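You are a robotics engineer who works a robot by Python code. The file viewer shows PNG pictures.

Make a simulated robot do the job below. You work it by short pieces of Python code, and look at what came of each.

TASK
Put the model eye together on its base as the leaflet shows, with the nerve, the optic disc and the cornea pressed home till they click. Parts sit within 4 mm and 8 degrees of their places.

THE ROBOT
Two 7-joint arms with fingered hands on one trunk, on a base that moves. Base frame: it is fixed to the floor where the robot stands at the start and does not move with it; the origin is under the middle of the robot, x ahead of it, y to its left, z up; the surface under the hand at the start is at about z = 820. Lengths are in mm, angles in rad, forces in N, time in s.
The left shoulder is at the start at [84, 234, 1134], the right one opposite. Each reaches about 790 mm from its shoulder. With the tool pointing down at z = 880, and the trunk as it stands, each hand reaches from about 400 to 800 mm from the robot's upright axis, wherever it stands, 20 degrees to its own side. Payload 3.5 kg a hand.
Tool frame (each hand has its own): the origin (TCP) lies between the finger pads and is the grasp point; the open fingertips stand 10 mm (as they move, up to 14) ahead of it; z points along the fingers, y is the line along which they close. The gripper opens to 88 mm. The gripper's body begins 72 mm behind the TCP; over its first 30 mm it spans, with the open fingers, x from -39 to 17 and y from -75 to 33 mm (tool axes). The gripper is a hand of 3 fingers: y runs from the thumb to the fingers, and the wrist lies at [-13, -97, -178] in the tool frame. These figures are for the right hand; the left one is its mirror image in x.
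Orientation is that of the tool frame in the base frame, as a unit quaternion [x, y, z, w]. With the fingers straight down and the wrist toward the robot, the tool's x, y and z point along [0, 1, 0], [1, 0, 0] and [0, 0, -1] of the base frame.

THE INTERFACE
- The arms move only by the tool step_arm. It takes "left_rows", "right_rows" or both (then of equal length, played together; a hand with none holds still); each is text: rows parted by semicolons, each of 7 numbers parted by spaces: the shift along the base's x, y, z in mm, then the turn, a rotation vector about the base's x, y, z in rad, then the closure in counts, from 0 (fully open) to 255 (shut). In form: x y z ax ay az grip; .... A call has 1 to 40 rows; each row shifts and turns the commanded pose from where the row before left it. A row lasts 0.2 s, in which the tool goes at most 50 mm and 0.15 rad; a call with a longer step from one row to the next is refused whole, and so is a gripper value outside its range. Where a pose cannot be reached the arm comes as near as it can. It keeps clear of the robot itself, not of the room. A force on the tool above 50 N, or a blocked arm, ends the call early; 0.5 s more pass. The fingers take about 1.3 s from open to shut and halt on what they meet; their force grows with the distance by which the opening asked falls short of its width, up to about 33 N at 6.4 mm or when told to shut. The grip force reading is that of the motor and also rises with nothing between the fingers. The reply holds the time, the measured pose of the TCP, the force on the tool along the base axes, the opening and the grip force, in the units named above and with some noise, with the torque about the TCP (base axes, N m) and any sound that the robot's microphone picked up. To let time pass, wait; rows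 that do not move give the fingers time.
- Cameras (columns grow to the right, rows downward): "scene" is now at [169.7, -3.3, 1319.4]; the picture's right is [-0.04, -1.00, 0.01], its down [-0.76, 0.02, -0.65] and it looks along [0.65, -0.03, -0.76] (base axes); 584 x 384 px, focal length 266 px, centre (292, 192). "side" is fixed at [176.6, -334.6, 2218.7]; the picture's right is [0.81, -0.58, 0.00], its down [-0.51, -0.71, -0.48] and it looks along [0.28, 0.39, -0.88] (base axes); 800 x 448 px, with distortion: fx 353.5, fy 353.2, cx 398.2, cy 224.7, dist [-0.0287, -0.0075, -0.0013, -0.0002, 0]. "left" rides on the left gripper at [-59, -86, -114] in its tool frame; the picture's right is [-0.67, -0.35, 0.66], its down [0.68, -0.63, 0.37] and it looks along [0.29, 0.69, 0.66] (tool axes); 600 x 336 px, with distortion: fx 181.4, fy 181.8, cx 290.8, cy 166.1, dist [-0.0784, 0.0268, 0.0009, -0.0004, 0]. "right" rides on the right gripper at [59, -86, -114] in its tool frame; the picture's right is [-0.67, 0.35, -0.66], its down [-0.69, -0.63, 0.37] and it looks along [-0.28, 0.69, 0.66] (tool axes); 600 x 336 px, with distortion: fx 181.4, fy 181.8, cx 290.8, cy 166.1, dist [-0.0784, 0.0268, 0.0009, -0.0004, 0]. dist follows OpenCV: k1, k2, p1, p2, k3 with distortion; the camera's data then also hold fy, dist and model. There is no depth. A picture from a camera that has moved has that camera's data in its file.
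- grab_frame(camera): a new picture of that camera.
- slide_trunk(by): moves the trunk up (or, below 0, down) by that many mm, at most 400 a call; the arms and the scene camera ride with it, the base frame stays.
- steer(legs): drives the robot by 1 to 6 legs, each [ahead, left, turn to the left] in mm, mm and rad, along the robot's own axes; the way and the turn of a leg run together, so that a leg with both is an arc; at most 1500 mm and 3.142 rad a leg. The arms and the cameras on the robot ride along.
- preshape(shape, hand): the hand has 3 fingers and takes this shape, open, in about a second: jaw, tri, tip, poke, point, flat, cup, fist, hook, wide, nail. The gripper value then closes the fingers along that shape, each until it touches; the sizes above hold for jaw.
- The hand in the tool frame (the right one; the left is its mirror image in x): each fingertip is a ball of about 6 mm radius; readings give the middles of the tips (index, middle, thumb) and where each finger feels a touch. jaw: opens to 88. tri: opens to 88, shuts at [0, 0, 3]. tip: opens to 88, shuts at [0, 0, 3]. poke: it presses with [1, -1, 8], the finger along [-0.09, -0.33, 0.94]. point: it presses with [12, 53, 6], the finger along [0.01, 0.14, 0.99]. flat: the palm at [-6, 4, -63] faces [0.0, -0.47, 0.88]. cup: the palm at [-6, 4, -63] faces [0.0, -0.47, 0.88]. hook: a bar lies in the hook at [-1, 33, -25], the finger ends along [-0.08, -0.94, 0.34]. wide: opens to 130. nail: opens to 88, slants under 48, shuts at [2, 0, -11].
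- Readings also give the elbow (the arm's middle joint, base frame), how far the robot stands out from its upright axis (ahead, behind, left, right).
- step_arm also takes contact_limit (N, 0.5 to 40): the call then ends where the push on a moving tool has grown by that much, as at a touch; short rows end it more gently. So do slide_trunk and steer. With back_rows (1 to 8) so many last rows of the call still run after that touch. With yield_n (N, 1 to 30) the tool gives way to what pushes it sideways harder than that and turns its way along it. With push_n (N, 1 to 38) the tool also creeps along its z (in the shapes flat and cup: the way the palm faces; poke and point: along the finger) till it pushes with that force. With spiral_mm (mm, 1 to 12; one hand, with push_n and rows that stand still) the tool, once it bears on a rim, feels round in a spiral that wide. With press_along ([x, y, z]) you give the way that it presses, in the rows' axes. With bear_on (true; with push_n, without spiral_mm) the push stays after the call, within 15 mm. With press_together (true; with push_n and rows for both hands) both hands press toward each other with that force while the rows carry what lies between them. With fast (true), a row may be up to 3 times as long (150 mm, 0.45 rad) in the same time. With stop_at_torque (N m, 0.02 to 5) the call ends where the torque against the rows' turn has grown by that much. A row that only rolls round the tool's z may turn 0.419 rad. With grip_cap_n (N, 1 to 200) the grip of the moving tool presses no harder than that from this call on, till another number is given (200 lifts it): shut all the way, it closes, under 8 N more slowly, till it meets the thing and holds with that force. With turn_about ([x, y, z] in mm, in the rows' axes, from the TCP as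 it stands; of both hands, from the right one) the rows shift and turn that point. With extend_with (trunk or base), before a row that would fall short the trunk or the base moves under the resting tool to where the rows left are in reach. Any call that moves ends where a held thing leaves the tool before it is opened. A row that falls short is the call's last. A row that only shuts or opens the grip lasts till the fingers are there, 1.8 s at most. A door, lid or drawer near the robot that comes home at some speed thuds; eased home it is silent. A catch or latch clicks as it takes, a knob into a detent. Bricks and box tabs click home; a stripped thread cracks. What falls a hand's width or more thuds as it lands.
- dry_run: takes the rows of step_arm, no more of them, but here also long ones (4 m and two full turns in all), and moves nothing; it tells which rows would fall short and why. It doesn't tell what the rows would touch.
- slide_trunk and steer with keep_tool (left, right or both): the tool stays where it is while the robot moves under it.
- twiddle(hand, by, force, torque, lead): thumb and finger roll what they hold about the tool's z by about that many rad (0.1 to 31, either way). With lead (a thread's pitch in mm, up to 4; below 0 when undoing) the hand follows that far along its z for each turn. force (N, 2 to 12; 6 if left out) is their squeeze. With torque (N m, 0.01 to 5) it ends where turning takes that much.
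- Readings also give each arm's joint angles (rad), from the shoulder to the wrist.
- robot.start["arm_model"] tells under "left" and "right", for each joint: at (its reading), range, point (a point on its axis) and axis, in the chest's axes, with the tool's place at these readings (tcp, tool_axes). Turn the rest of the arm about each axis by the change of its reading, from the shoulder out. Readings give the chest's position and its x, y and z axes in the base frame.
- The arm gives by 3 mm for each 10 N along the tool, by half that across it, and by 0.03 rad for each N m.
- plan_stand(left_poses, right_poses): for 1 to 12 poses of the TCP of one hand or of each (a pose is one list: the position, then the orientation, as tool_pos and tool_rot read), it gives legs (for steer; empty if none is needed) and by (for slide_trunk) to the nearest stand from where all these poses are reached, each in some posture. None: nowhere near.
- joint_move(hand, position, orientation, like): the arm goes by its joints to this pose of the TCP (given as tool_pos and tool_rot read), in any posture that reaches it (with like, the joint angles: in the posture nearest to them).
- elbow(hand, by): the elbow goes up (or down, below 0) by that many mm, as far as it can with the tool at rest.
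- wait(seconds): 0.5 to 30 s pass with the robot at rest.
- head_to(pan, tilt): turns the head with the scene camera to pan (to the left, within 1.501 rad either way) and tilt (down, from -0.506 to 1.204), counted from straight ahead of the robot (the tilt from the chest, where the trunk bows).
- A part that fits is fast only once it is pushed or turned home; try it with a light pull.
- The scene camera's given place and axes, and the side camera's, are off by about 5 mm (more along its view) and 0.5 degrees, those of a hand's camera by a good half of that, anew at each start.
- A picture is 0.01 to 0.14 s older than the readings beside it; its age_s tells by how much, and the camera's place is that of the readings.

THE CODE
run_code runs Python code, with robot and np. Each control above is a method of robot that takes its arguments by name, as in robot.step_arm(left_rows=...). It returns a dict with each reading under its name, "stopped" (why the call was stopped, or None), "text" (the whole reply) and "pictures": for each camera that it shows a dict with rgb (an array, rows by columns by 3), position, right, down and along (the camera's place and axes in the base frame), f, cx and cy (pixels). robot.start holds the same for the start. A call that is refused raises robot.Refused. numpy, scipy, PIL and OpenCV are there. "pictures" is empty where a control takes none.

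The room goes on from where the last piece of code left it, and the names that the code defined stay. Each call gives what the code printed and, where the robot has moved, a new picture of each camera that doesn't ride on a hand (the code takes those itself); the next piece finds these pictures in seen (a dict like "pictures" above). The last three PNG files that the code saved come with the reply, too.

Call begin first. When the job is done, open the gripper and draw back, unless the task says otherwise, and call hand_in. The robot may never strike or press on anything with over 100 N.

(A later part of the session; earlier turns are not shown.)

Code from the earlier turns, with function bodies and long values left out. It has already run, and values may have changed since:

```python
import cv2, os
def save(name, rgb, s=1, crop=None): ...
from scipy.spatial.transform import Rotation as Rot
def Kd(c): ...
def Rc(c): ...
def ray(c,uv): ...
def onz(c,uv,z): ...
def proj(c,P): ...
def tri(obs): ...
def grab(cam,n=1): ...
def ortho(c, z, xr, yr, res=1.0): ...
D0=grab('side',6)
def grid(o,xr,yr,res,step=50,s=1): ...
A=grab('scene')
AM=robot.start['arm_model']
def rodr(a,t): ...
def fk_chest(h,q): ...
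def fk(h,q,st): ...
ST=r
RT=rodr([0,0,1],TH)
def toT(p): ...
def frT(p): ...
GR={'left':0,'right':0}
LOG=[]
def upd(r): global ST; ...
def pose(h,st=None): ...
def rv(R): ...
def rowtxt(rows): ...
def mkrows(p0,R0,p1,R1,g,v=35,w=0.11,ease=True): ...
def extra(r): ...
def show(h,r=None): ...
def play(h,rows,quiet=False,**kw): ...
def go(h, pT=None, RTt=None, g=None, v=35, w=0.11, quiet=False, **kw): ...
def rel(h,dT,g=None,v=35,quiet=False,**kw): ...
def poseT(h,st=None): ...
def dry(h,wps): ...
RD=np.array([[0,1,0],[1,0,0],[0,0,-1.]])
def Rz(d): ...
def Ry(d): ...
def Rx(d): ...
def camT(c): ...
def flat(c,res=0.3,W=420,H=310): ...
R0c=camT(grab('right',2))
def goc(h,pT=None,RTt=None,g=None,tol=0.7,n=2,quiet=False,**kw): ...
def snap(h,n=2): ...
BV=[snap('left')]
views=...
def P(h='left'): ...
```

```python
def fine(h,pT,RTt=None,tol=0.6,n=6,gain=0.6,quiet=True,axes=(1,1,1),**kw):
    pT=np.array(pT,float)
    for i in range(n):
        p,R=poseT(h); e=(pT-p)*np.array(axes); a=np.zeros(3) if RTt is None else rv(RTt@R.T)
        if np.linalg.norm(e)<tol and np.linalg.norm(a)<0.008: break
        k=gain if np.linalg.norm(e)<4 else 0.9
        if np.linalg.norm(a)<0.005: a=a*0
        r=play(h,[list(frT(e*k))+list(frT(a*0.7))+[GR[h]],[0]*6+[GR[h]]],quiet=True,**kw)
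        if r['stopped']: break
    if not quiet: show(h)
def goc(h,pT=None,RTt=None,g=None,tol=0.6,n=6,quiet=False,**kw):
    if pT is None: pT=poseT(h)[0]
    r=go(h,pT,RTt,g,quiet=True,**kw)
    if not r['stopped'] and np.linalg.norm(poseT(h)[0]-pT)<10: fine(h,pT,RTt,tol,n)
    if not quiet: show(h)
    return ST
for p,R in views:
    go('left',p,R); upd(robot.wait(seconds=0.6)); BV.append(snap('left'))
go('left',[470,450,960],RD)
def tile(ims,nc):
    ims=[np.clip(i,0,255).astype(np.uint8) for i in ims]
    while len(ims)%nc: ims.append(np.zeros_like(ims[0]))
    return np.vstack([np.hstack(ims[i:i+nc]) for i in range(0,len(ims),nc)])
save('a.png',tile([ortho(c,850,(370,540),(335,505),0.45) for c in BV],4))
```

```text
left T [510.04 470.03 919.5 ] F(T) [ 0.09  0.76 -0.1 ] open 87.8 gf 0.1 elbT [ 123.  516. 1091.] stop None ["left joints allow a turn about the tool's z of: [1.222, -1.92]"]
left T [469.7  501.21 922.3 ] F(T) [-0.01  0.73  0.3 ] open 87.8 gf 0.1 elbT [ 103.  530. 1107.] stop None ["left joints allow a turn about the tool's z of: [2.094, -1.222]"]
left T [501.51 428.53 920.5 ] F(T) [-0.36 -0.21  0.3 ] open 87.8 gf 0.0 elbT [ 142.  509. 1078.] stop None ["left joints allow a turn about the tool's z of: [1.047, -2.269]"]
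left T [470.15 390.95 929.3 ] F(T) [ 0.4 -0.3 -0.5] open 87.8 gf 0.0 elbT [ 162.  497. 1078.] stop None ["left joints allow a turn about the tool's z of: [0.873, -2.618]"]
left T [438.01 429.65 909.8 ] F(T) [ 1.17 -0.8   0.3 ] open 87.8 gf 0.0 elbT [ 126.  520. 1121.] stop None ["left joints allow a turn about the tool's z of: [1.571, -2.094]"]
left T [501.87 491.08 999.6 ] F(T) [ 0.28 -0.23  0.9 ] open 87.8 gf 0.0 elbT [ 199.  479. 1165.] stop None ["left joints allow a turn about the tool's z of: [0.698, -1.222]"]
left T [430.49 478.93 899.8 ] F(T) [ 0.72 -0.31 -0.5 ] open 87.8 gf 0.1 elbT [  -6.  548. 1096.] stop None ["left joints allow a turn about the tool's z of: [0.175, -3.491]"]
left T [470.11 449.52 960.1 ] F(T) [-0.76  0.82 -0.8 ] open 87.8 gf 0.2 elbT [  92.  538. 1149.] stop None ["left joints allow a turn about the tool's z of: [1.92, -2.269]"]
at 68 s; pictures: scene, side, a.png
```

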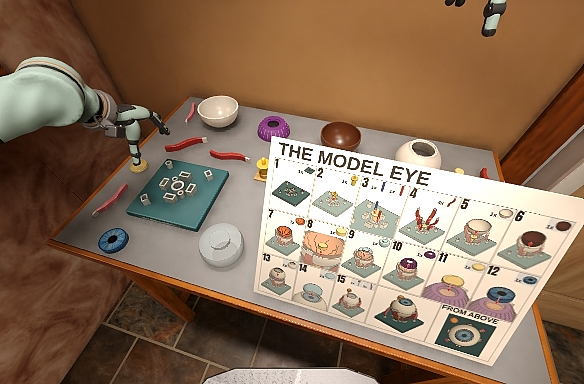

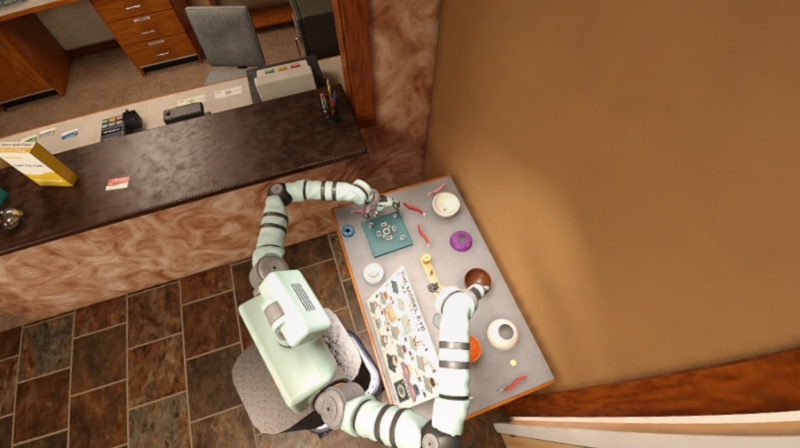

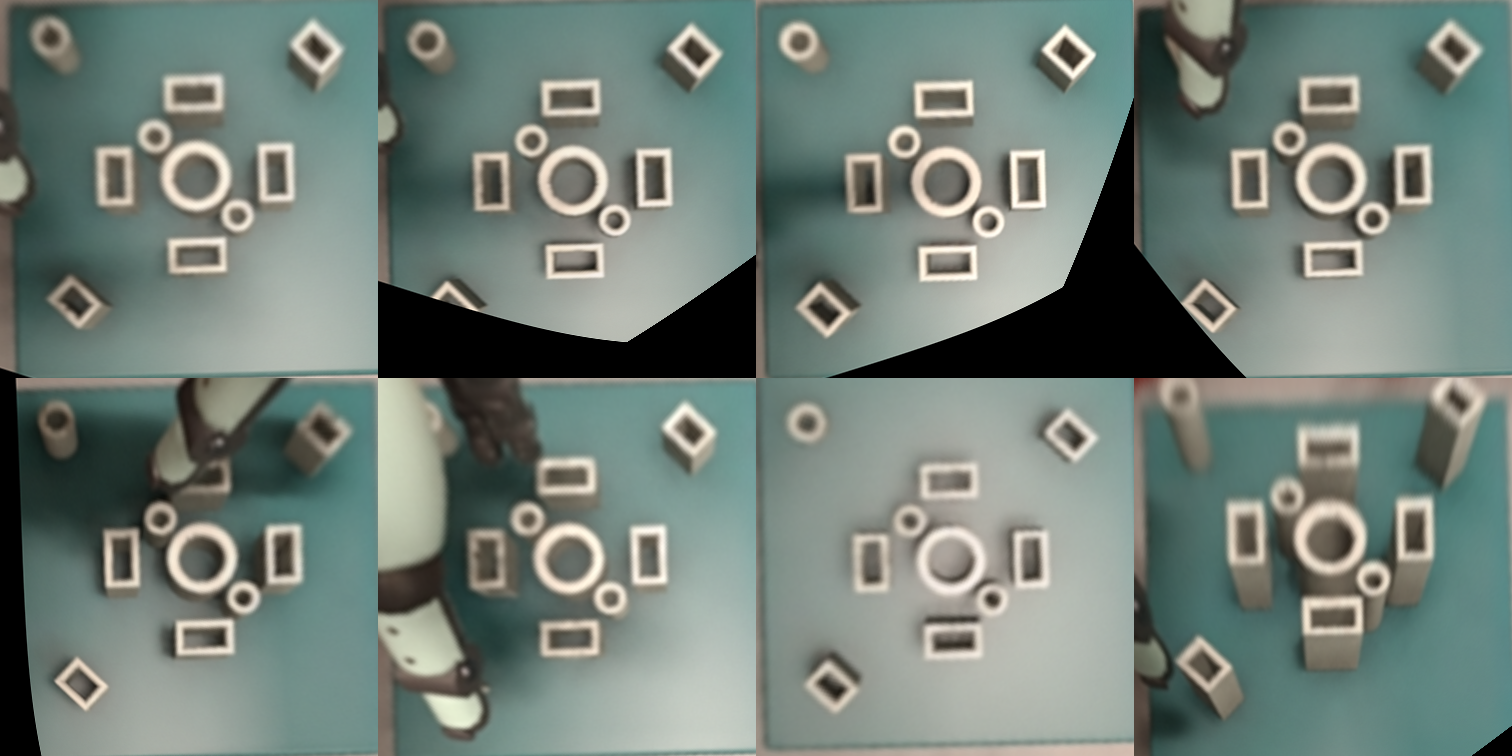

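```python
from scipy.optimize import least_squares
CAL={'left':np.zeros(6),'right':np.zeros(6),'scene':np.zeros(6),'side':np.zeros(6)}
def corr(c,x=None):
    x=CAL[c.get('hand','side')] if x is None else x
    d=dict(c); R=Rc(c); d['position']=c['position']+R@x[:3]; R2=R@Rot.from_rotvec(x[3:6]).as_matrix()
    d['right'],d['down'],d['along']=R2.T
    return d
S2=np.sqrt(.5)
# name: (du,dv,kind,dims(outer,inner),angle)
SOCK={'C':(0,0,'o',(30,22),0),'N':(35.5,0,'r',(15,25,9,19),0),'S':(-35.5,0,'r',(15,25,9,19),0),'W':(0,35.5,'r',(15,25,9,19),90),'E':(0,-35.5,'r',(15,25,9,19),90),
'blue':(18,18,'o',(13.5,7.5),0),'red':(-18,-18,'o',(13.5,7.5),0),'gl':(62,62,'o',(15,9),0),'oNE':(54,-54,'r',(15,18,9,12),-45),'oSW':(-54,54,'r',(15,18,9,12),-45)}
def tmpl(kind,dm,ang,res,sg):
    n=int((max(dm)/2+3)/res); a,b=np.meshgrid(-np.arange(-n,n+1)*res,-np.arange(-n,n+1)*res,indexing='ij')
    t=np.radians(ang); x=a*np.cos(t)+b*np.sin(t); y=-a*np.sin(t)+b*np.cos(t)
    if kind=='o': r=np.hypot(x,y); m=(r<dm[0]/2)&(r>dm[1]/2)
    else: m=(abs(x)<dm[0]/2)&(abs(y)<dm[1]/2)&~((abs(x)<dm[2]/2)&(abs(y)<dm[3]/2))
    return cv2.GaussianBlur(m.astype(np.float32),(0,0),sg/res)
def findsock(c,k,P0,yaw,rng=7,res=0.2):
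    du,dv,kind,dm,ang=SOCK[k]; T=tmpl(kind,dm,ang+yaw,res,0.7); n=T.shape[0]//2; m=n+int(rng/res)
    o=ortho(c,P0[2],(P0[0]-m*res-res/2,P0[0]+m*res),(P0[1]-m*res-res/2,P0[1]+m*res),res)[...,0]
    if (o<1).mean()>0.05: return None,0
    M=cv2.matchTemplate(o.astype(np.float32),T,cv2.TM_CCOEFF_NORMED); i,j=np.unravel_index(M.argmax(),M.shape)
    return np.array([P0[0]+m*res-(i+n)*res,P0[1]+m*res-(j+n)*res,P0[2]]),M.max()
BC=np.array([458.5,417.,854]); BY=1.5
def sockP(k): return BC+Rz(BY)@np.array([SOCK[k][0],SOCK[k][1],0])
SP={k:sockP(k) for k in SOCK}
for it in range(2):
    OBS=[]
    for i,c in enumerate(BV):
        cc=corr(c)
        for k in SOCK:
            Pk,s=findsock(cc,k,SP[k],BY,rng=7 if it==0 else 3)
            if s>0.72: OBS.append((i,k,proj(cc,Pk),s))
    keys=list(SOCK)
    def res(x):
        cs=[corr(c,x[:6]) for c in BV]
        return np.r_[np.concatenate([proj(cs[i],x[6+3*keys.index(k):9+3*keys.index(k)])-uv for i,k,uv,s in OBS]),x[:3]/10,x[3:6]/0.02]
    sol=least_squares(res,np.r_[CAL['left'],np.concatenate([SP[k] for k in keys])],loss='soft_l1',f_scale=0.3,x_scale=np.r_[1,1,1,.01,.01,.01,np.ones(30)])
    CAL['left']=sol.x[:6]; SP={k:sol.x[6+3*j:9+3*j] for j,k in enumerate(keys)}
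    e=res(sol.x)[:-6].reshape(-1,2)
    print(len(OBS),CAL['left'][:3],np.degrees(CAL['left'][3:]),'rms',np.sqrt((e**2).mean()))
for k in keys: print(k,SP[k],SP[k]-SP['C'],sum(o[1]==k for o in OBS))
for i in range(len(BV)):
    m=[o[0]==i for o in OBS]; print(i,sum(m),e[m].mean(0),e[m].std(0))
save('a.png',tile([ortho(corr(c),SP['C'][2],(370,540),(335,505),0.45) for c in BV],4))
```

```text
69 [-1.12 -3.31 -2.15] [-0.91  0.2   0.54] rms 0.3968239596852252
69 [-0.95 -3.48 -2.23] [-0.96  0.14  0.54] rms 0.39456934273581257
C [456.24 417.21 858.26] [0. 0. 0.] 8
N [491.62 418.   859.41] [35.39  0.79  1.14] 7
S [420.72 416.13 861.12] [-35.51  -1.08   2.85] 7
W [455.08 452.32 860.44] [-1.16 35.11  2.18] 8
E [457.3  381.82 859.71] [  1.06 -35.39   1.44] 7
blue [473.7  435.59 858.3 ] [17.46 18.38  0.03] 8
red [438.64 398.7  858.44] [-17.6  -18.51   0.18] 7
gl [517.04 481.11 858.34] [60.81 63.91  0.08] 5
oNE [511.65 364.69 859.24] [ 55.42 -52.52   0.98] 7
oSW [400.65 469.23 861.21] [-55.59  52.02   2.95] 5
0 10 [-0.35  0.52] [0.1  0.21]
1 9 [-0.52  0.09] [0.18 0.13]
2 10 [ 0.63 -0.07] [0.32 0.24]
3 8 [ 0.31 -0.5 ] [0.15 0.2 ]
4 9 [ 0.1  -0.03] [0.16 0.15]
5 8 [ 0.11 -0.32] [0.2  0.18]
6 7 [ 0.24 -0.04] [0.29 0.09]
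7 8 [-0.41  0.22] [0.19 0.12]
at 68 s; pictures: a.png
```

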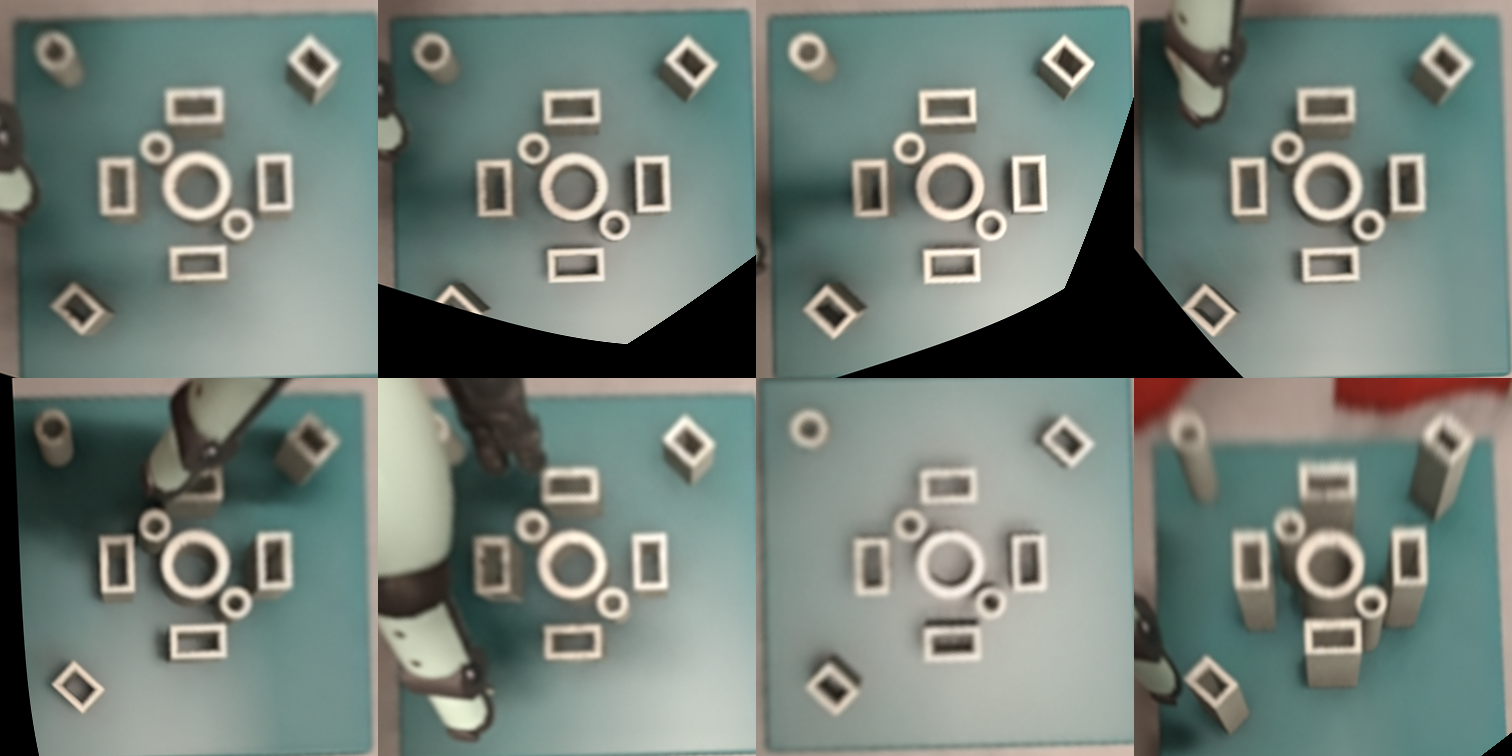

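```python
BY=1.6
def vcam(c,P,half,n=400,up=(0,0,1)):
    o=c['position']; a=np.array(P,float)-o; D=np.linalg.norm(a); a/=D
    up=np.array(up,float)
    if abs(a@up)>0.985: up=np.array([1.,0,0])
    r=np.cross(a,up); r/=np.linalg.norm(r); d=np.cross(a,r)
    f=n/2/half*D
    v=dict(position=o,right=r,down=d,along=a,f=f,cx=(n-1)/2,cy=(n-1)/2)
    X,Y=np.meshgrid((np.arange(n)-(n-1)/2)/f,(np.arange(n)-(n-1)/2)/f)
    Pw=o+100*(a+X.reshape(-1,1)*r+Y.reshape(-1,1)*d)
    uv=proj(c,Pw).astype(np.float32).reshape(n,n,2)
    v['rgb']=np.ascontiguousarray(np.clip(cv2.remap(np.asarray(c['rgb'],np.float32),uv[...,0],uv[...,1],cv2.INTER_CUBIC),0,255).astype(np.uint8))
    return v
def circ(P,r,R=np.eye(3),n=48):
    t=np.linspace(0,2*np.pi,n+1); return np.array(P,float)+np.c_[r*np.cos(t),r*np.sin(t),0*t]@R.T
def draw(v,lines,col=(0,255,0),im=None):
    im=v['rgb'] if im is None else im
    for L in lines:
        L=np.atleast_2d(L); uv=proj(v,L)
        if len(L)==1: cv2.drawMarker(im,tuple(int(round(x)) for x in uv[0]),col,0,7,1)
        else: cv2.polylines(im,[np.round(uv*16).astype(np.int32)],False,col,1,cv2.LINE_AA,4)
    return im
def ticks(im,step=50):
    im=np.ascontiguousarray(im)
    for a in range(step,im.shape[1],step): cv2.line(im,(a,0),(a,6),(255,255,0),1)
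    for a in range(step,im.shape[0],step): cv2.line(im,(0,a),(6,a),(255,255,0),1)
    return im
def vs(cs,P,half,lines=(),n=450,nc=3,name='a.png',lines2=()):
    V=[vcam(corr(c),P,half,n) for c in cs]
    save(name,tile([ticks(draw(v,lines2,(255,0,255),draw(v,lines,im=v['rgb'].copy()))) for v in V],min(nc,len(V)))); return V
def spheres(h,q,st,p=None,R=None):
    pf,Rf,pts,axs=fk(h,q,st); pts=toT(pts); pf=toT(pf); Rf=RT.T@Rf
    if p is None: p,R=pf,Rf
    pts=pts+(p-pf); s=-1 if h=='left' else 1
    S=[]
    for t in np.linspace(0,1,5): S.append((pts[2]*(1-t)+pts[3]*t,60-12*t,'upper'))
    for t in np.linspace(0.1,0.9,6): S.append((pts[3]*(1-t)+pts[5]*t,46,'fore'))
    S.append((pts[5],66,'wrist')); S.append((p+R@[-13*s,-58,-126],52,'flange'))
    S.append((p+R@[62*s,-93,-120],28,'cam')); S.append((p+R@[-5*s,-15,-85],36,'palm'))
    return S
upd(robot.head_to(pan=0.7,tilt=0.6)); A2=camT(grab('scene'))
v=vcam(A2,poseT('left')[0]+[-80,0,100],260,900)
for c,r_,nm in spheres('left',ST['left_joint angles'],ST,*poseT('left')):
    uv=proj(v,c); cv2.circle(v['rgb'],tuple(int(x) for x in uv),int(v['f']*r_/np.linalg.norm(c-v['position'])),(255,0,0),1)
save('a.png',v['rgb'])
```

```text
at 69 s; pictures: scene, side, a.png
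```

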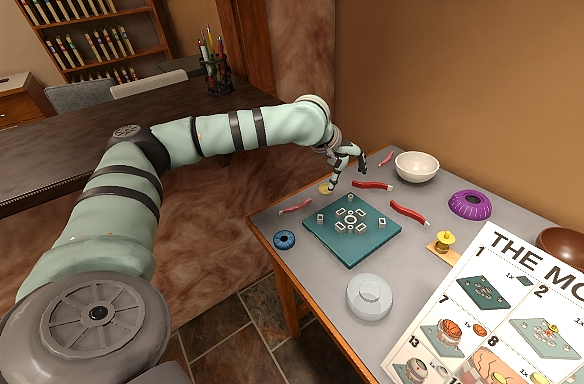

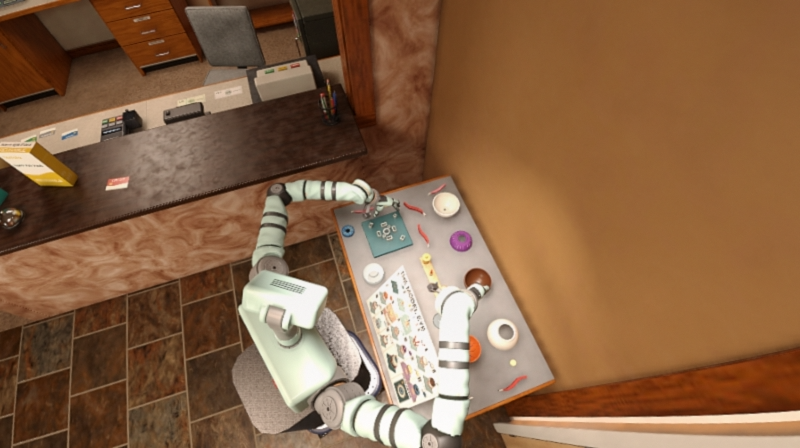

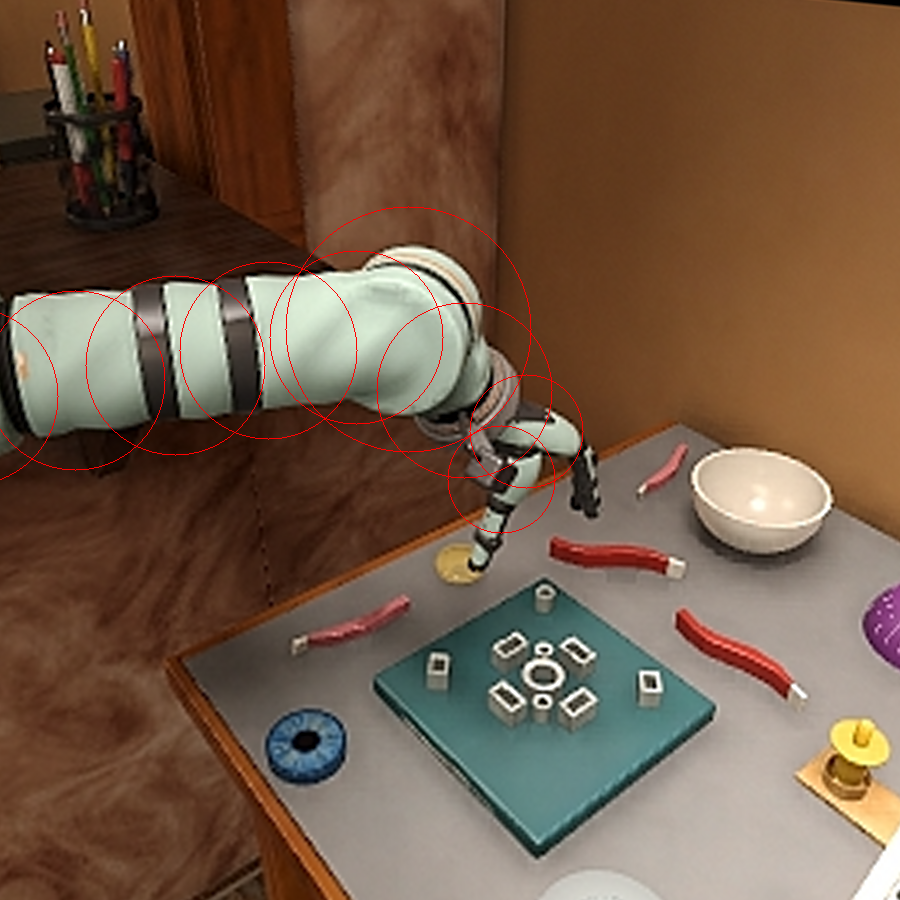

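```python
print(onz(R0c,np.array([[145,360],[0,397],[385,672],[180,435],[333,635]])/2,822))
print(tri([(camT(A),[835/2,440/2]),(camT(D0),[424,172])]))
def spheres(h,q,st,p=None,R=None):
    pf,Rf,pts,axs=fk(h,q,st); pts=toT(pts); pf=toT(pf); Rf=RT.T@Rf
    if p is None: p,R=pf,Rf
    pts=pts+(p-pf); s=-1 if h=='left' else 1
    S=[]
    for t in np.linspace(0,1,5): S.append((pts[2]*(1-t)+pts[3]*t,60-12*t,'upper'))
    for t in np.linspace(0.1,0.9,7): S.append((pts[3]*(1-t)+pts[5]*t,43,'fore'))
    S.append((pts[5],56,'wrist')); S.append((p+R@[-13*s,-58,-126],42,'flange'))
    S.append((p+R@[62*s,-93,-120],24,'cam')); S.append((p+R@[-5*s,-15,-85],30,'palm'))
    S.append((p+R@[0,15,-65],18,'knuckle'))
    return S
def ik(h,q,pT,RR,st,it=30):
    q=np.array(q,float); p1=frT(pT); R1=RT@RR; rg=np.array(AM[h]['range'])
    for i in range(it):
        p,R,pts,axs=fk(h,q,st); e=np.r_[(p1-p)/200,rv(R1@R.T)]
        if np.linalg.norm(e)<2e-3: break
        J=np.vstack([np.cross(axs,p-pts).T/200,axs.T])
        q=np.clip(q+J.T@np.linalg.solve(J@J.T+1e-3*np.eye(6),np.clip(e,-.3,.3)),rg[:,0],rg[:,1])
    return q,np.linalg.norm(e)
def segd(p,a,b):
    t=np.clip((p-a)@(b-a)/((b-a)@(b-a)),0,1); return np.linalg.norm(p-a-t*(b-a))
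LT=np.array([[285,820],[432,1093],[470,820.]])
TZ=822
def obst(c):
    p=np.array([c[0],c[2]]); d2=min(segd(p,LT[i],LT[(i+1)%3]) for i in range(3))
    if cv2.pointPolygonTest(LT.astype(np.float32),(float(p[0]),float(p[1])),False)>0: d2=0
    D={'leaflet':np.hypot(d2,max(0,c[1]-156,-256-c[1])),'counter':np.linalg.norm([max(0,c[0]-456),max(0,676-c[1]),max(0,c[2]-1085,1020-c[2])]),
       'lwall':790-c[1],'bwall':875-c[0],'table':np.linalg.norm([max(0,243-c[0]),max(0,c[1]-636,-368-c[1]),max(0,c[2]-TZ)])}
    return D
def check(h,wps,st=None,verbose=True,q0=None,start=None):
    st=st or ST; q=np.array(st[h+'_joint angles']) if q0 is None else q0; p0,R0=start or poseT(h,st); out=[]
    for p1,R1 in wps:
        p1=np.array(p1,float); a=rv(R1@R0.T); n=int(max(np.linalg.norm(p1-p0)/25,np.linalg.norm(a)/0.12))+1; best={}; em=0
        for t in np.linspace(0,1,n+1)[1:]:
            p=p0+(p1-p0)*t; R=Rot.from_rotvec(a*t).as_matrix()@R0
            q,e=ik(h,q,p,R,st); em=max(em,e)
            for c,r_,nm in spheres(h,q,st):
                for k,d in obst(c).items():
                    if k not in best or d-r_<best[k][0]: best[k]=(round(d-r_),nm)
        p0,R0=p1,R1
        if verbose: print(p1.round(),'ik %.3f'%em,{k:v for k,v in best.items() if v[0]<70},'elb',toT(fk(h,q,st)[2][3]).round(),'q',q)
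        out.append((em,best,q))
    return out
wps=[([560,340,960],Rz(-30)@RD),([580,290,930],Rz(-40)@RD),([570,230,930],Rz(-90)@RD),([580,130,970],Rz(-80)@RD),([565,110,865],Rz(-80)@RD)]
check('left',wps); print(dry('left',wps)['text'])
```

```text
[[ 472.63  158.78  822.  ]
 [ 404.36  162.65  822.  ]
 [ 472.29 -249.48  822.  ]
 [ 460.14   76.45  822.  ]
 [ 459.   -178.74  822.  ]]
(array([767.49, 812.97, 675.41]), array([32.84, 32.84]))
[560. 340. 960.] ik 0.000 {} elb [ 205.  473. 1116.] q [ 1.34  0.91 -0.98  1.31  1.86 -1.21  0.14]
[580. 290. 930.] ik 0.000 {} elb [ 237.  436. 1096.] q [ 1.35  0.74 -0.98  1.16  1.9  -1.21 -0.07]
[570. 230. 930.] ik 0.000 {} elb [ 295.  329. 1111.] q [ 1.52  0.37 -0.86  0.51  2.38 -1.86 -0.88]
[580. 130. 970.] ik 0.000 {'leaflet': (65, 'cam')} elb [ 302.  310. 1123.] q [ 1.57  0.32 -0.93  0.74  2.25 -1.61 -0.56]
[565. 110. 865.] ik 0.000 {'leaflet': (29, 'cam')} elb [ 291.  304. 1065.] q [ 1.4   0.25 -0.98  0.77  2.1  -1.41 -0.68]
every row is in reach
left fingertips at the last pose, as now bent (base frame): [[563.0, -102.0, 863.0], [577.0, -104.0, 862.0], [579.0, -4.0, 864.0]]
at 69 s; pictures: scene, side
```

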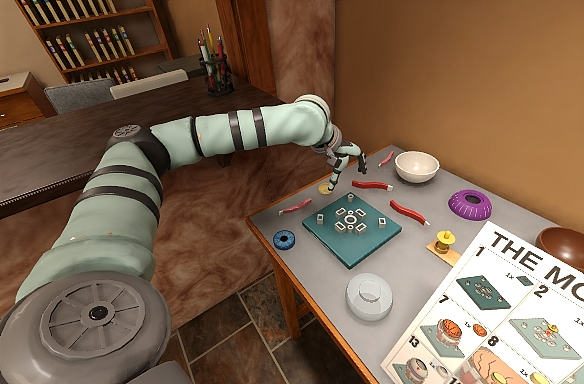

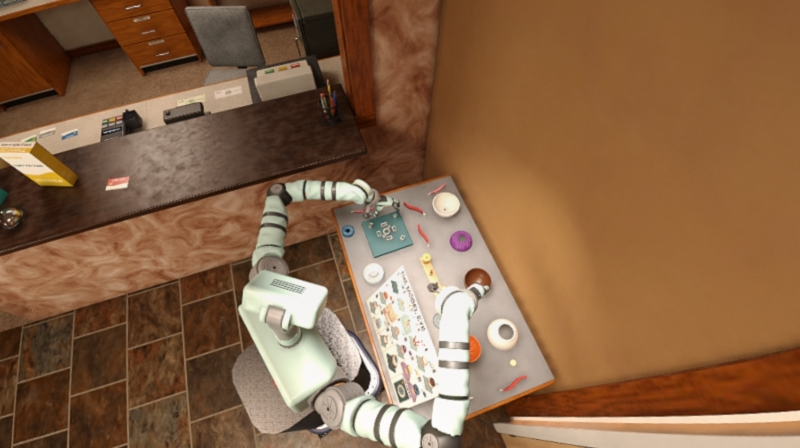

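```python
NV=[]
for p,R in [([560,340,940],Rz(0)@RD),([610,300,930],Rz(-20)@RD),([520,330,900],Rz(-50)@RD),([560,240,945],Rz(-70)@RD)]:
    go('left',p,R); upd(robot.wait(seconds=0.5)); NV.append(snap('left'))
V=vs(NV,[565,243,850],45,nc=2,n=500)
save('l.png',NV[-1]['rgb'],2)
```

```text
left T [559.83 340.52 942.6 ] F(T) [-1.34  0.65 -0.4 ] open 87.8 gf 0.0 elbT [ 199.  475. 1119.] stop None ["left joints allow a turn about the tool's z of: [1.396, -1.92]"]
left T [608.28 299.53 928.6 ] F(T) [-0.43  0.39  0.4 ] open 87.8 gf 0.1 elbT [ 241.  428. 1101.] stop None ["left joints allow a turn about the tool's z of: [0.698, -1.745]"]
left T [521.52 332.58 899.4 ] F(T) [-0.25 -0.91  0.5 ] open 87.8 gf 0.1 elbT [ 187.  474. 1074.] stop None ["left joints allow a turn about the tool's z of: [1.047, -2.269]"]
left T [558.91 237.05 944.2 ] F(T) [-1.37  1.47 -0.9 ] open 87.8 gf 0.0 elbT [ 257.  407. 1094.] stop None ["left joints allow a turn about the tool's z of: [0.524, -3.142]"]
at 77 s; pictures: scene, side, a.png, l.png
```

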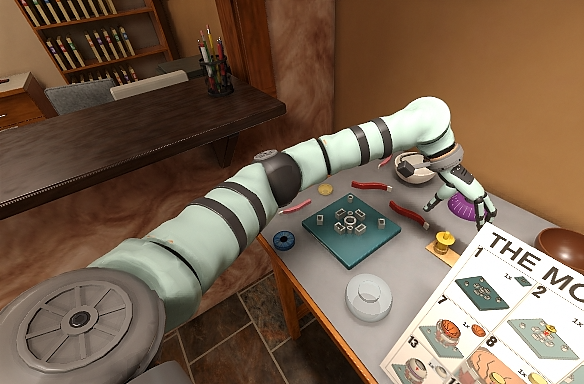

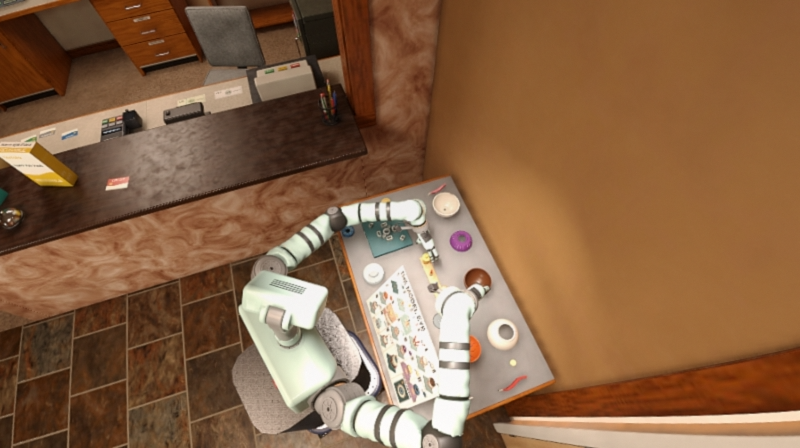

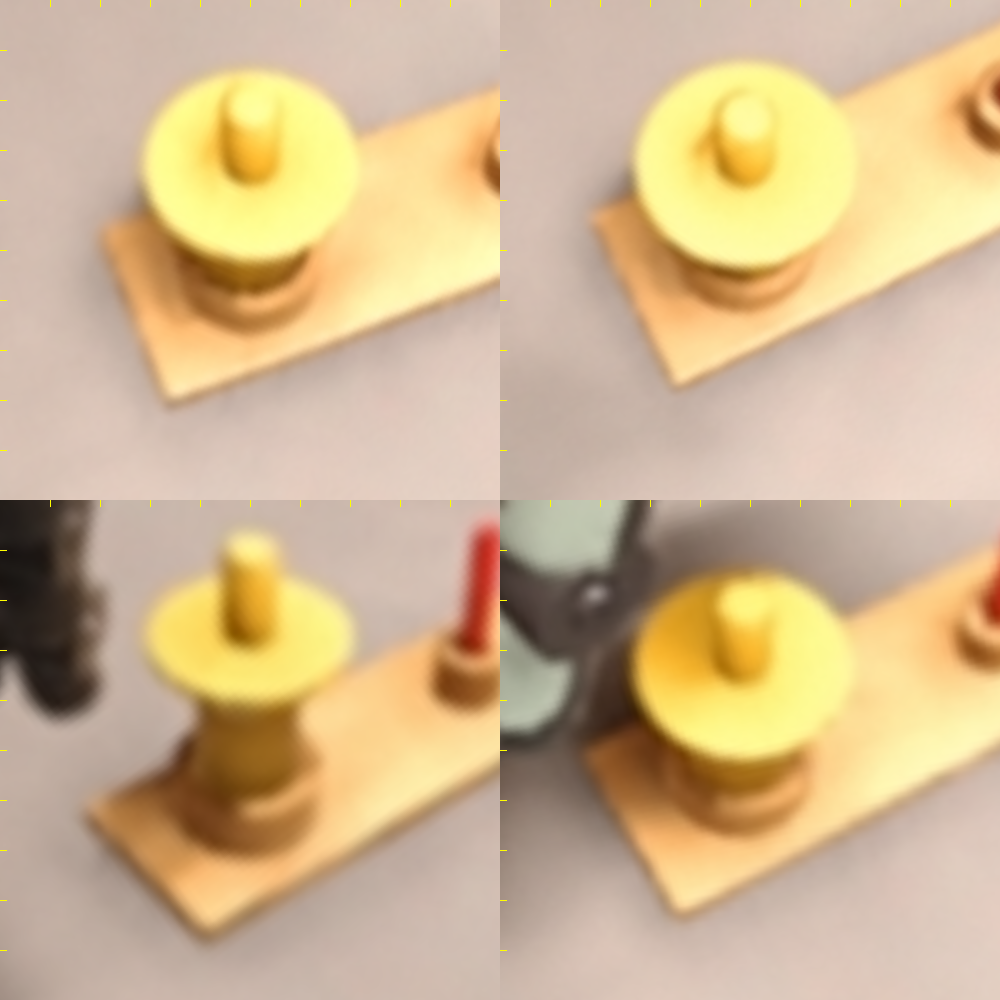

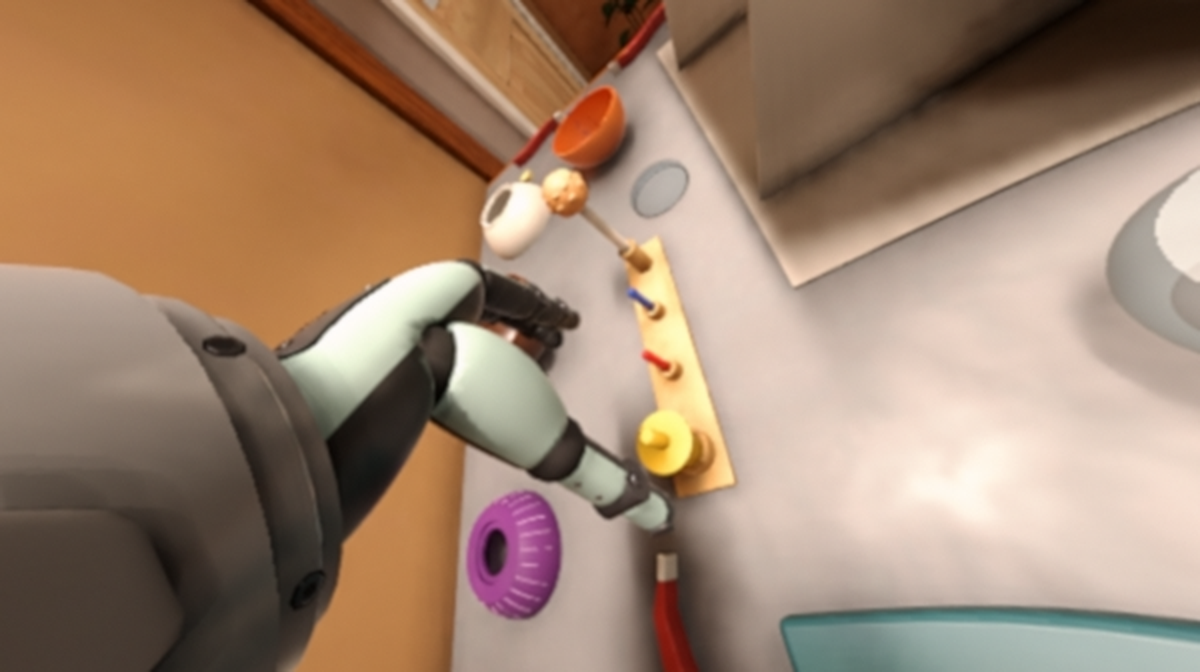

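```python
def tv(V,pts,n=None,nc=None):
    # pts: pixel in the tiled picture, or None
    n=V[0]['rgb'].shape[0]
    P,e=tri([(v,np.array(p,float)%n) for v,p in zip(V,pts) if p is not None]); return np.r_[P,e.max()]
print('flange',tv(V,[(251,164),(745,163),(250,635),(742,663)]))
print('top',tv(V,[(252,106),(745,115),(251,546),(744,601)]))
print('rack corner',tv(V,[(171,402),(678,384),(208,935),(681,912)]))
print('rack corner2',tv(V,[(103,236),(593,217),(88,815),(585,758)]))
V=vs(NV,[565,175,845],35,nc=2,n=400,name='a.png')
V2=vs(NV,[565,112,845],35,nc=2,n=400,name='b.png')
```

```text
flange [571.27 239.99 870.52   1.6 ]
top [571.49 239.65 888.8    1.72]
rack corner [552.01 264.37 826.1    1.54]
rack corner2 [590.24 265.08 826.3    1.77]
at 77 s; pictures: a.png, b.png
```

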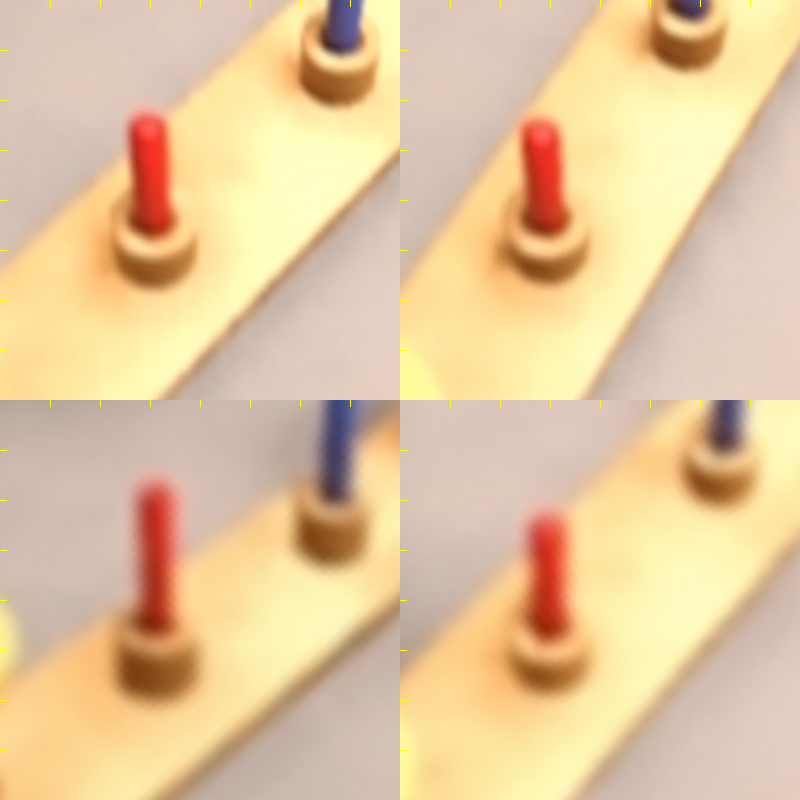

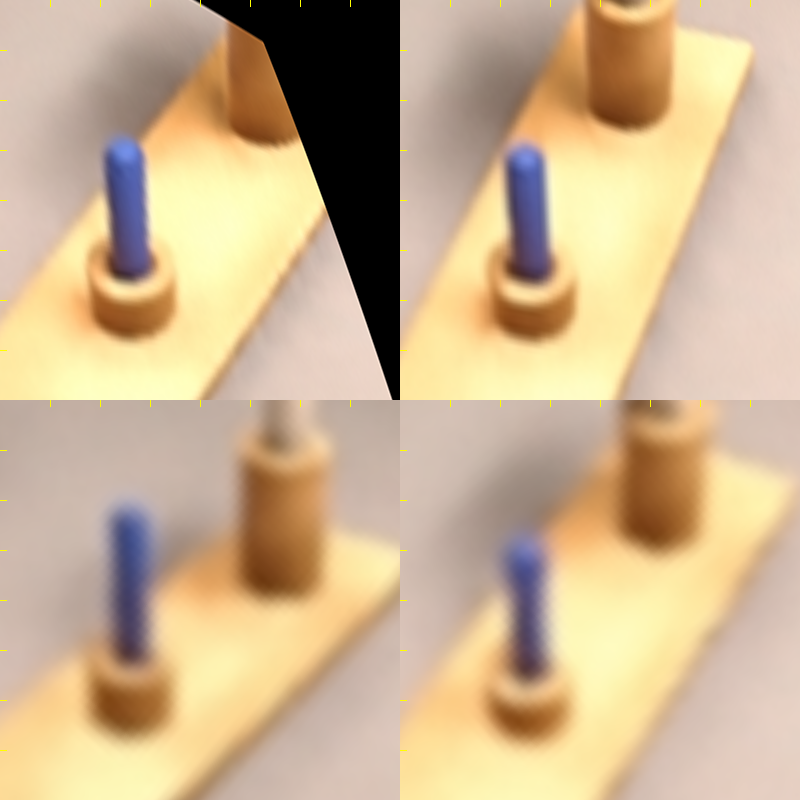

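```python
qq=2*np.pi/4096
for s in LOG[8:60:2]:
    q=np.array(s['left_joint angles']); 
    p,R,_,_=fk('left',q,s); pm,Rm=pose('left',s); print(s['time'],toT(pm),toT(p-pm),np.degrees(toT(rv(R@Rm.T))),s['chest position'],s['chest axes'][0])
```

```text
18.0 [ 375.17  318.38 1221.1 ] [-3.25 -1.88  3.13] [ 0.06 -0.02  0.08] [61.1, 0.1, 1034.7] [0.9568, 0.0, -0.2907]
20.3 [ 375.17  318.38 1221.2 ] [-3.28 -1.89  3.06] [ 0.06 -0.03  0.08] [61.1, 0.1, 1034.7] [0.9568, 0.0, -0.2906]
22.9 [ 375.17  318.38 1221.2 ] [-3.28 -1.89  3.06] [ 0.06 -0.03  0.08] [61.1, 0.1, 1034.7] [0.9568, 0.0, -0.2906]
27.1 [ 375.13  318.16 1220.5 ] [-4.71 -1.96  2.73] [ 0.14 -0.15  0.02] [-0.7, 0.3, 1195.3] [0.9957, 0.0, -0.0929]
29.7 [ 438.94  430.03 1102.6 ] [-4.26 -1.97  1.38] [ 0.19 -0.06 -0.24] [-0.7, 0.8, 1195.3] [0.9957, -0.0001, -0.0929]
31.8 [ 438.56  429.92 1052.2 ] [-4.19 -1.81  0.57] [0.01 0.02 0.05] [14.8, -0.2, 1145.2] [0.9895, -0.0001, -0.1448]
33.8 [467.94 450.86 959.3 ] [-3.05 -2.63  2.71] [ 0.04 -0.27  0.05] [15.2, -0.1, 1145.2] [0.9894, -0.0001, -0.1452]
35.4 [471.47 450.55 960.5 ] [-3.42 -2.55  1.58] [ 0.03 -0.11  0.  ] [16.7, -0.3, 1145.6] [0.9894, -0.0001, -0.1454]
36.4 [470.29 449.26 959.7 ] [-3.11 -0.58  2.7 ] [ 0.06 -0.12  0.11] [16.7, -0.3, 1145.6] [0.9894, -0.0001, -0.1455]
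37.5 [469.03 450.35 960.2 ] [-2.34 -2.06  3.63] [ 0.05 -0.23  0.01] [16.7, -0.3, 1145.6] [0.9894, -0.0001, -0.1455]
38.4 [469.03 450.35 960.2 ] [-2.33 -2.05  3.68] [ 0.06 -0.24  0.01] [16.7, -0.3, 1145.6] [0.9894, -0.0001, -0.1454]
39.4 [470.99 449.36 960.6 ] [-3.03 -2.11  2.89] [-0.06 -0.04 -0.04] [16.7, -0.3, 1145.6] [0.9894, -0.0001, -0.1454]
40.7 [471.89 451.61 960.8 ] [-3.14 -1.81  1.89] [ 0.1  -0.13  0.23] [16.7, -0.3, 1145.6] [0.9894, -0.0001, -0.1455]
41.6 [470.95 449.14 961.3 ] [-2.72 -0.71  2.  ] [-0.07 -0.11  0.04] [16.8, -0.3, 1145.6] [0.9894, -0.0001, -0.1455]
42.7 [471.15 448.47 959.3 ] [-3.28 -1.06  3.42] [-0.   -0.17  0.  ] [16.8, -0.3, 1145.6] [0.9894, -0.0001, -0.1455]
43.7 [470.22 449.14 959.  ] [-2.07 -2.08  3.  ] [-0.11 -0.18 -0.04] [16.7, -0.3, 1145.6] [0.9894, -0.0001, -0.1454]
44.6 [470.22 449.14 959.  ] [-2.08 -2.08  2.95] [-0.12 -0.17 -0.04] [16.7, -0.3, 1145.6] [0.9894, -0.0001, -0.1455]
45.8 [471.94 449.33 948.4 ] [-3.79 -2.34  2.72] [ 0.04 -0.14 -0.22] [16.8, -0.3, 1145.6] [0.9894, -0.0001, -0.1455]
47.2 [481.17 449.13 948.7 ] [-2.14 -3.07  3.29] [-0.02 -0.3  -0.09] [16.8, -0.3, 1145.6] [0.9894, -0.0001, -0.1455]
48.3 [469.98 448.54 947.3 ] [-2.46 -1.96  3.75] [ 0.07 -0.27 -0.03] [16.6, -0.2, 1145.6] [0.9894, 0.0, -0.1454]
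49.8 [510.11 470.15 919.5 ] [-1.74  0.31  4.7 ] [ 0.06 -0.26  0.01] [18.3, 1.4, 1146.4] [0.9893, -0.0001, -0.1458]
52.1 [469.73 501.11 922.3 ] [-1.79 -2.16  3.13] [ 0.02 -0.13 -0.05] [17.1, -0.6, 1145.9] [0.9894, 0.0, -0.1455]
55.6 [501.54 428.44 920.4 ] [-2.67 -1.92  2.63] [-0.02 -0.04 -0.1 ] [17.3, -0.7, 1145.9] [0.9893, -0.0001, -0.1457]
57.8 [470.   391.11 929.2 ] [-0.85 -1.22  3.51] [ 0.07 -0.28 -0.01] [17.4, -0.8, 1145.9] [0.9893, 0.0, -0.1457]
61.5 [438.18 429.8  910.2 ] [-0.66 -1.65  2.36] [ 0.07 -0.17  0.09] [17.2, -0.7, 1145.9] [0.9893, 0.0, -0.1456]
63.4 [501.74 491.15 999.2 ] [-2.88 -1.32  1.34] [-0.03 -0.09 -0.01] [17.4, -0.1, 1144.4] [0.9893, -0.0001, -0.146]
at 77 s; pictures: none, as the robot has not moved
```

```python
VP=[vcam(corr(c),[565,243,850],45,500) for c in NV]
LOBS=[(BV[i],k,uv) for i,k,uv,s in OBS]
def addobs(name,cs,V,pts):
    n=V[0]['rgb'].shape[0]
    for c,v,p in zip(cs,V,pts):
        if p is None: continue
        d=ray(v,np.array(p,float)%n); LOBS.append((c,name,proj(corr(c),v['position']+100*d)))
    SPX[name]=tv(V,pts)[:3]
SPX=dict(SP)
addobs('flange',NV,VP,[(251,164),(745,163),(250,635),(742,663)])
addobs('ntop',NV,VP,[(252,106),(745,115),(251,546),(744,601)])
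addobs('rc1',NV,VP,[(171,402),(678,384),(208,935),(681,912)])
addobs('rc2',NV,VP,[(103,236),(593,217),(88,815),(585,758)])
addobs('redtop',NV,V,[(148,129),(540,135),(155,497),(547,527)])
addobs('bluetop',NV,V2,[(124,155),(524,161),(130,523),(524,551)])
for c in NV:
    cc=corr(c)
    for k in SOCK:
        Pk,s=findsock(cc,k,SP[k],BY,rng=3)
        if s>0.75: LOBS.append((c,k,proj(cc,Pk)))
def ba(OB,x0,PT,prior=(10,0.02),intr=False):
    keys=sorted(set(o[1] for o in OB)); ids=[]
    for o in OB:
        if not any(o[0] is c for c in ids): ids.append(o[0])
    ci=np.array([[o[0] is c for c in ids].index(True) for o in OB]); ki=np.array([keys.index(o[1]) for o in OB]); UV=np.array([o[2] for o in OB])
    def res(x):
        X=x[9:].reshape(-1,3); e=np.zeros_like(UV)
        for j,c in enumerate(ids):
            cc=corr(c,x[:6]); m=ci==j
            if intr: cc['f']*=1+x[6];cc['fy']*=1+x[6];cc['cx']+=x[7]*100;cc['cy']+=x[8]*100
            e[m]=proj(cc,X[ki[m]])-UV[m]
        return np.r_[e.ravel(),x[:3]/prior[0],x[3:6]/prior[1],x[6:9]/0.05]
    sol=least_squares(res,np.r_[x0,0,0,0,np.concatenate([PT[k] for k in keys])],loss='soft_l1',f_scale=0.5,x_scale=np.r_[1,1,1,.01,.01,.01,.01,.01,.01,np.ones(3*len(keys))])
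    e=res(sol.x)[:-9].reshape(-1,2); print(sol.x[:3],np.degrees(sol.x[3:6]),sol.x[6:9]*100,'rms',np.sqrt((e**2).mean()))
    print(' '.join(str(e[ci==j].mean(0)) for j in range(len(ids))))
    return sol.x[:6],{k:sol.x[9+3*j:12+3*j] for j,k in enumerate(keys)}
x,PT=ba(LOBS,CAL['left'],SPX); print(PT)
x2,PT2=ba(LOBS,CAL['left'],SPX,intr=True); print(PT2)
```

```text
[-0.67 -2.35 -1.78] [-0.76  0.18  0.46] [0. 0. 0.] rms 0.5593339524747195
[-0.4   0.68] [-0.41  0.11] [ 0.58 -0.06] [ 0.43 -0.57] [ 0.15 -0.1 ] [-0.03 -0.4 ] [0.15 0.23] [-0.35  0.2 ] [-0.23 -0.78] [1.08 0.45] [-0.13  1.54] [-0.33 -0.4 ]
{'C': array([456.08, 417.25, 857.72]), 'E': array([457.09, 381.85, 859.04]), 'N': array([490.95, 418.09, 859.87]), 'S': array([420.61, 416.26, 860.5 ]), 'W': array([454.97, 452.35, 859.93]), 'blue': array([473.53, 435.63, 857.81]), 'bluetop': array([574.42, 121.  , 860.39]), 'flange': array([572.72, 239.61, 867.16]), 'gl': array([515.77, 480.5 , 859.83]), 'ntop': array([572.89, 239.31, 885.73]), 'oNE': array([510.84, 364.96, 859.63]), 'oSW': array([400.76, 469.32, 860.57]), 'rc1': array([553.25, 264.18, 822.09]), 'rc2': array([591.27, 264.8 , 823.4 ]), 'red': array([438.5 , 398.83, 857.99]), 'redtop': array([573.2 , 178.58, 863.11])}
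[-0.69 -2.72 -2.08] [-0.63  0.45  0.44] [ 0.46  0.75 -0.79] rms 0.5392043870297237
[-0.31  0.65] [-0.4  0.1] [ 0.56 -0.  ] [ 0.44 -0.58] [ 0.1  -0.03] [-0.02 -0.49] [0.26 0.14] [-0.32  0.17] [-0.25 -0.65] [1.09 0.39] [-0.1   1.34] [-0.3  -0.44]
{'C': array([456.13, 417.21, 857.76]), 'E': array([457.09, 381.7 , 859.13]), 'N': array([491.  , 418.12, 859.84]), 'S': array([420.66, 416.2 , 860.56]), 'W': array([455.06, 452.28, 859.93]), 'blue': array([473.57, 435.58, 857.87]), 'bluetop': array([574.41, 120.13, 859.99]), 'flange': array([572.83, 239.52, 866.95]), 'gl': array([516.01, 480.33, 859.47]), 'ntop': array([573.04, 239.18, 885.48]), 'oNE': array([510.78, 364.81, 859.76]), 'oSW': array([400.82, 469.31, 860.59]), 'rc1': array([553.31, 264.13, 822.08]), 'rc2': array([591.47, 264.76, 823.07]), 'red': array([438.51, 398.74, 858.08]), 'redtop': array([573.22, 178.39, 862.94])}
at 77 s; pictures: none, as the robot has not moved
```

```python
CAL['left']=x
wps=[([500,360,1000],Rz(-50)@RD),([400,300,1230],Rz(-40)@RD)]
check('left',wps); print(dry('left',wps)['text'])
for p,R in wps: go('left',p,R)
upd(robot.head_to(pan=0.35,tilt=0.25))
def grip(h,g,n=1,**kw): return play(h,[[0]*6+[g]]*n,quiet=True,**kw)
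ims=[]
for sh in ['jaw','tip','nail']:
    upd(robot.preshape(shape=sh,hand='left')); GR['left']=0
    for g in [0,130,200,235]:
        grip('left',g); c=camT(grab('scene')); p,R=poseT('left')
        print(sh,g,ST['left_opening'],ST['left_fingertips'],ST['left_finger_force'])
        v=vcam(c,p+[0,0,40],85,370); 
        draw(v,[[p+R@np.array(t)] for t in ST['left_fingertips']]); ims.append(v['rgb'])
save('a.png',tile(ims,4))
```

```text
[ 500.  360. 1000.] ik 0.000 {} elb [ 170.  498. 1125.] q [ 1.28  1.04 -0.83  1.41  2.2  -1.45 -0.18]
[ 400.  300. 1230.] ik 0.000 {} elb [ 128.  504. 1257.] q [ 1.77  1.3  -0.86  1.71  2.52 -1.73  0.51]
every row is in reach
left fingertips at the last pose, as now bent (base frame): [[493.0, 131.0, 1228.0], [506.0, 138.0, 1227.0], [443.0, 216.0, 1229.0]]
left T [ 500.82  361.1  1001.1 ] F(T) [ 0.19  0.78 -0.3 ] open 87.8 gf 0.1 elbT [ 169.  502. 1126.] stop None ["left joints allow a turn about the tool's z of: [1.047, -2.967]"]
left T [ 403.24  300.58 1229.7 ] F(T) [ 0.38  0.11 -0.3 ] open 87.8 gf 0.1 elbT [ 133.  506. 1259.] stop None ["left joints allow a turn about the tool's z of: [0.524, -2.269]"]
jaw 0 87.8 [[-4.3, 49.1, 1.4], [9.0, 51.0, 3.1], [-0.2, -50.4, 0.8]] 0.0
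jaw 130 42.0 [[-5.3, 26.7, 3.3], [9.1, 27.4, 3.5], [0.2, -27.6, 3.6]] 0.0
jaw 200 20.0 [[-4.8, 14.6, 3.0], [9.6, 15.9, 2.9], [-0.1, -15.6, 1.5]] 0.1
jaw 235 8.8 [[-5.2, 3.7, 0.7], [9.2, 6.5, 1.7], [0.4, -3.4, -0.1]] 21.5
tip 0 82.2 [[-0.4, 48.6, 1.9], [8.2, -2.9, -39.8], [-0.3, -49.9, 1.3]] 0.0
tip 130 36.4 [[0.1, 21.6, 3.2], [8.2, -2.9, -39.8], [0.7, -22.3, 1.9]] 0.0
tip 200 18.2 [[-1.1, 13.8, 3.2], [7.8, -3.3, -38.7], [0.6, -14.6, 2.1]] 0.0
tip 235 8.7 [[-1.2, 3.8, 1.3], [7.4, -2.9, -42.7], [0.1, -2.2, -0.6]] 5.7
nail 0 83.8 [[0.4, 45.8, 3.7], [7.1, -3.3, -39.7], [0.5, -50.4, 0.8]] 0.0
nail 130 42.1 [[-0.9, 25.7, -11.2], [7.1, -3.3, -39.7], [-1.0, -26.3, -11.7]] 0.1
nail 200 18.6 [[-1.8, 14.9, -11.4], [7.4, -2.9, -38.5], [-1.8, -14.7, -12.2]] 0.1
nail 235 6.3 [[-3.0, 7.9, -9.1], [7.0, -2.8, -39.9], [-1.4, -9.6, -11.8]] 0.0
at 98 s; pictures: scene, side, a.png
```

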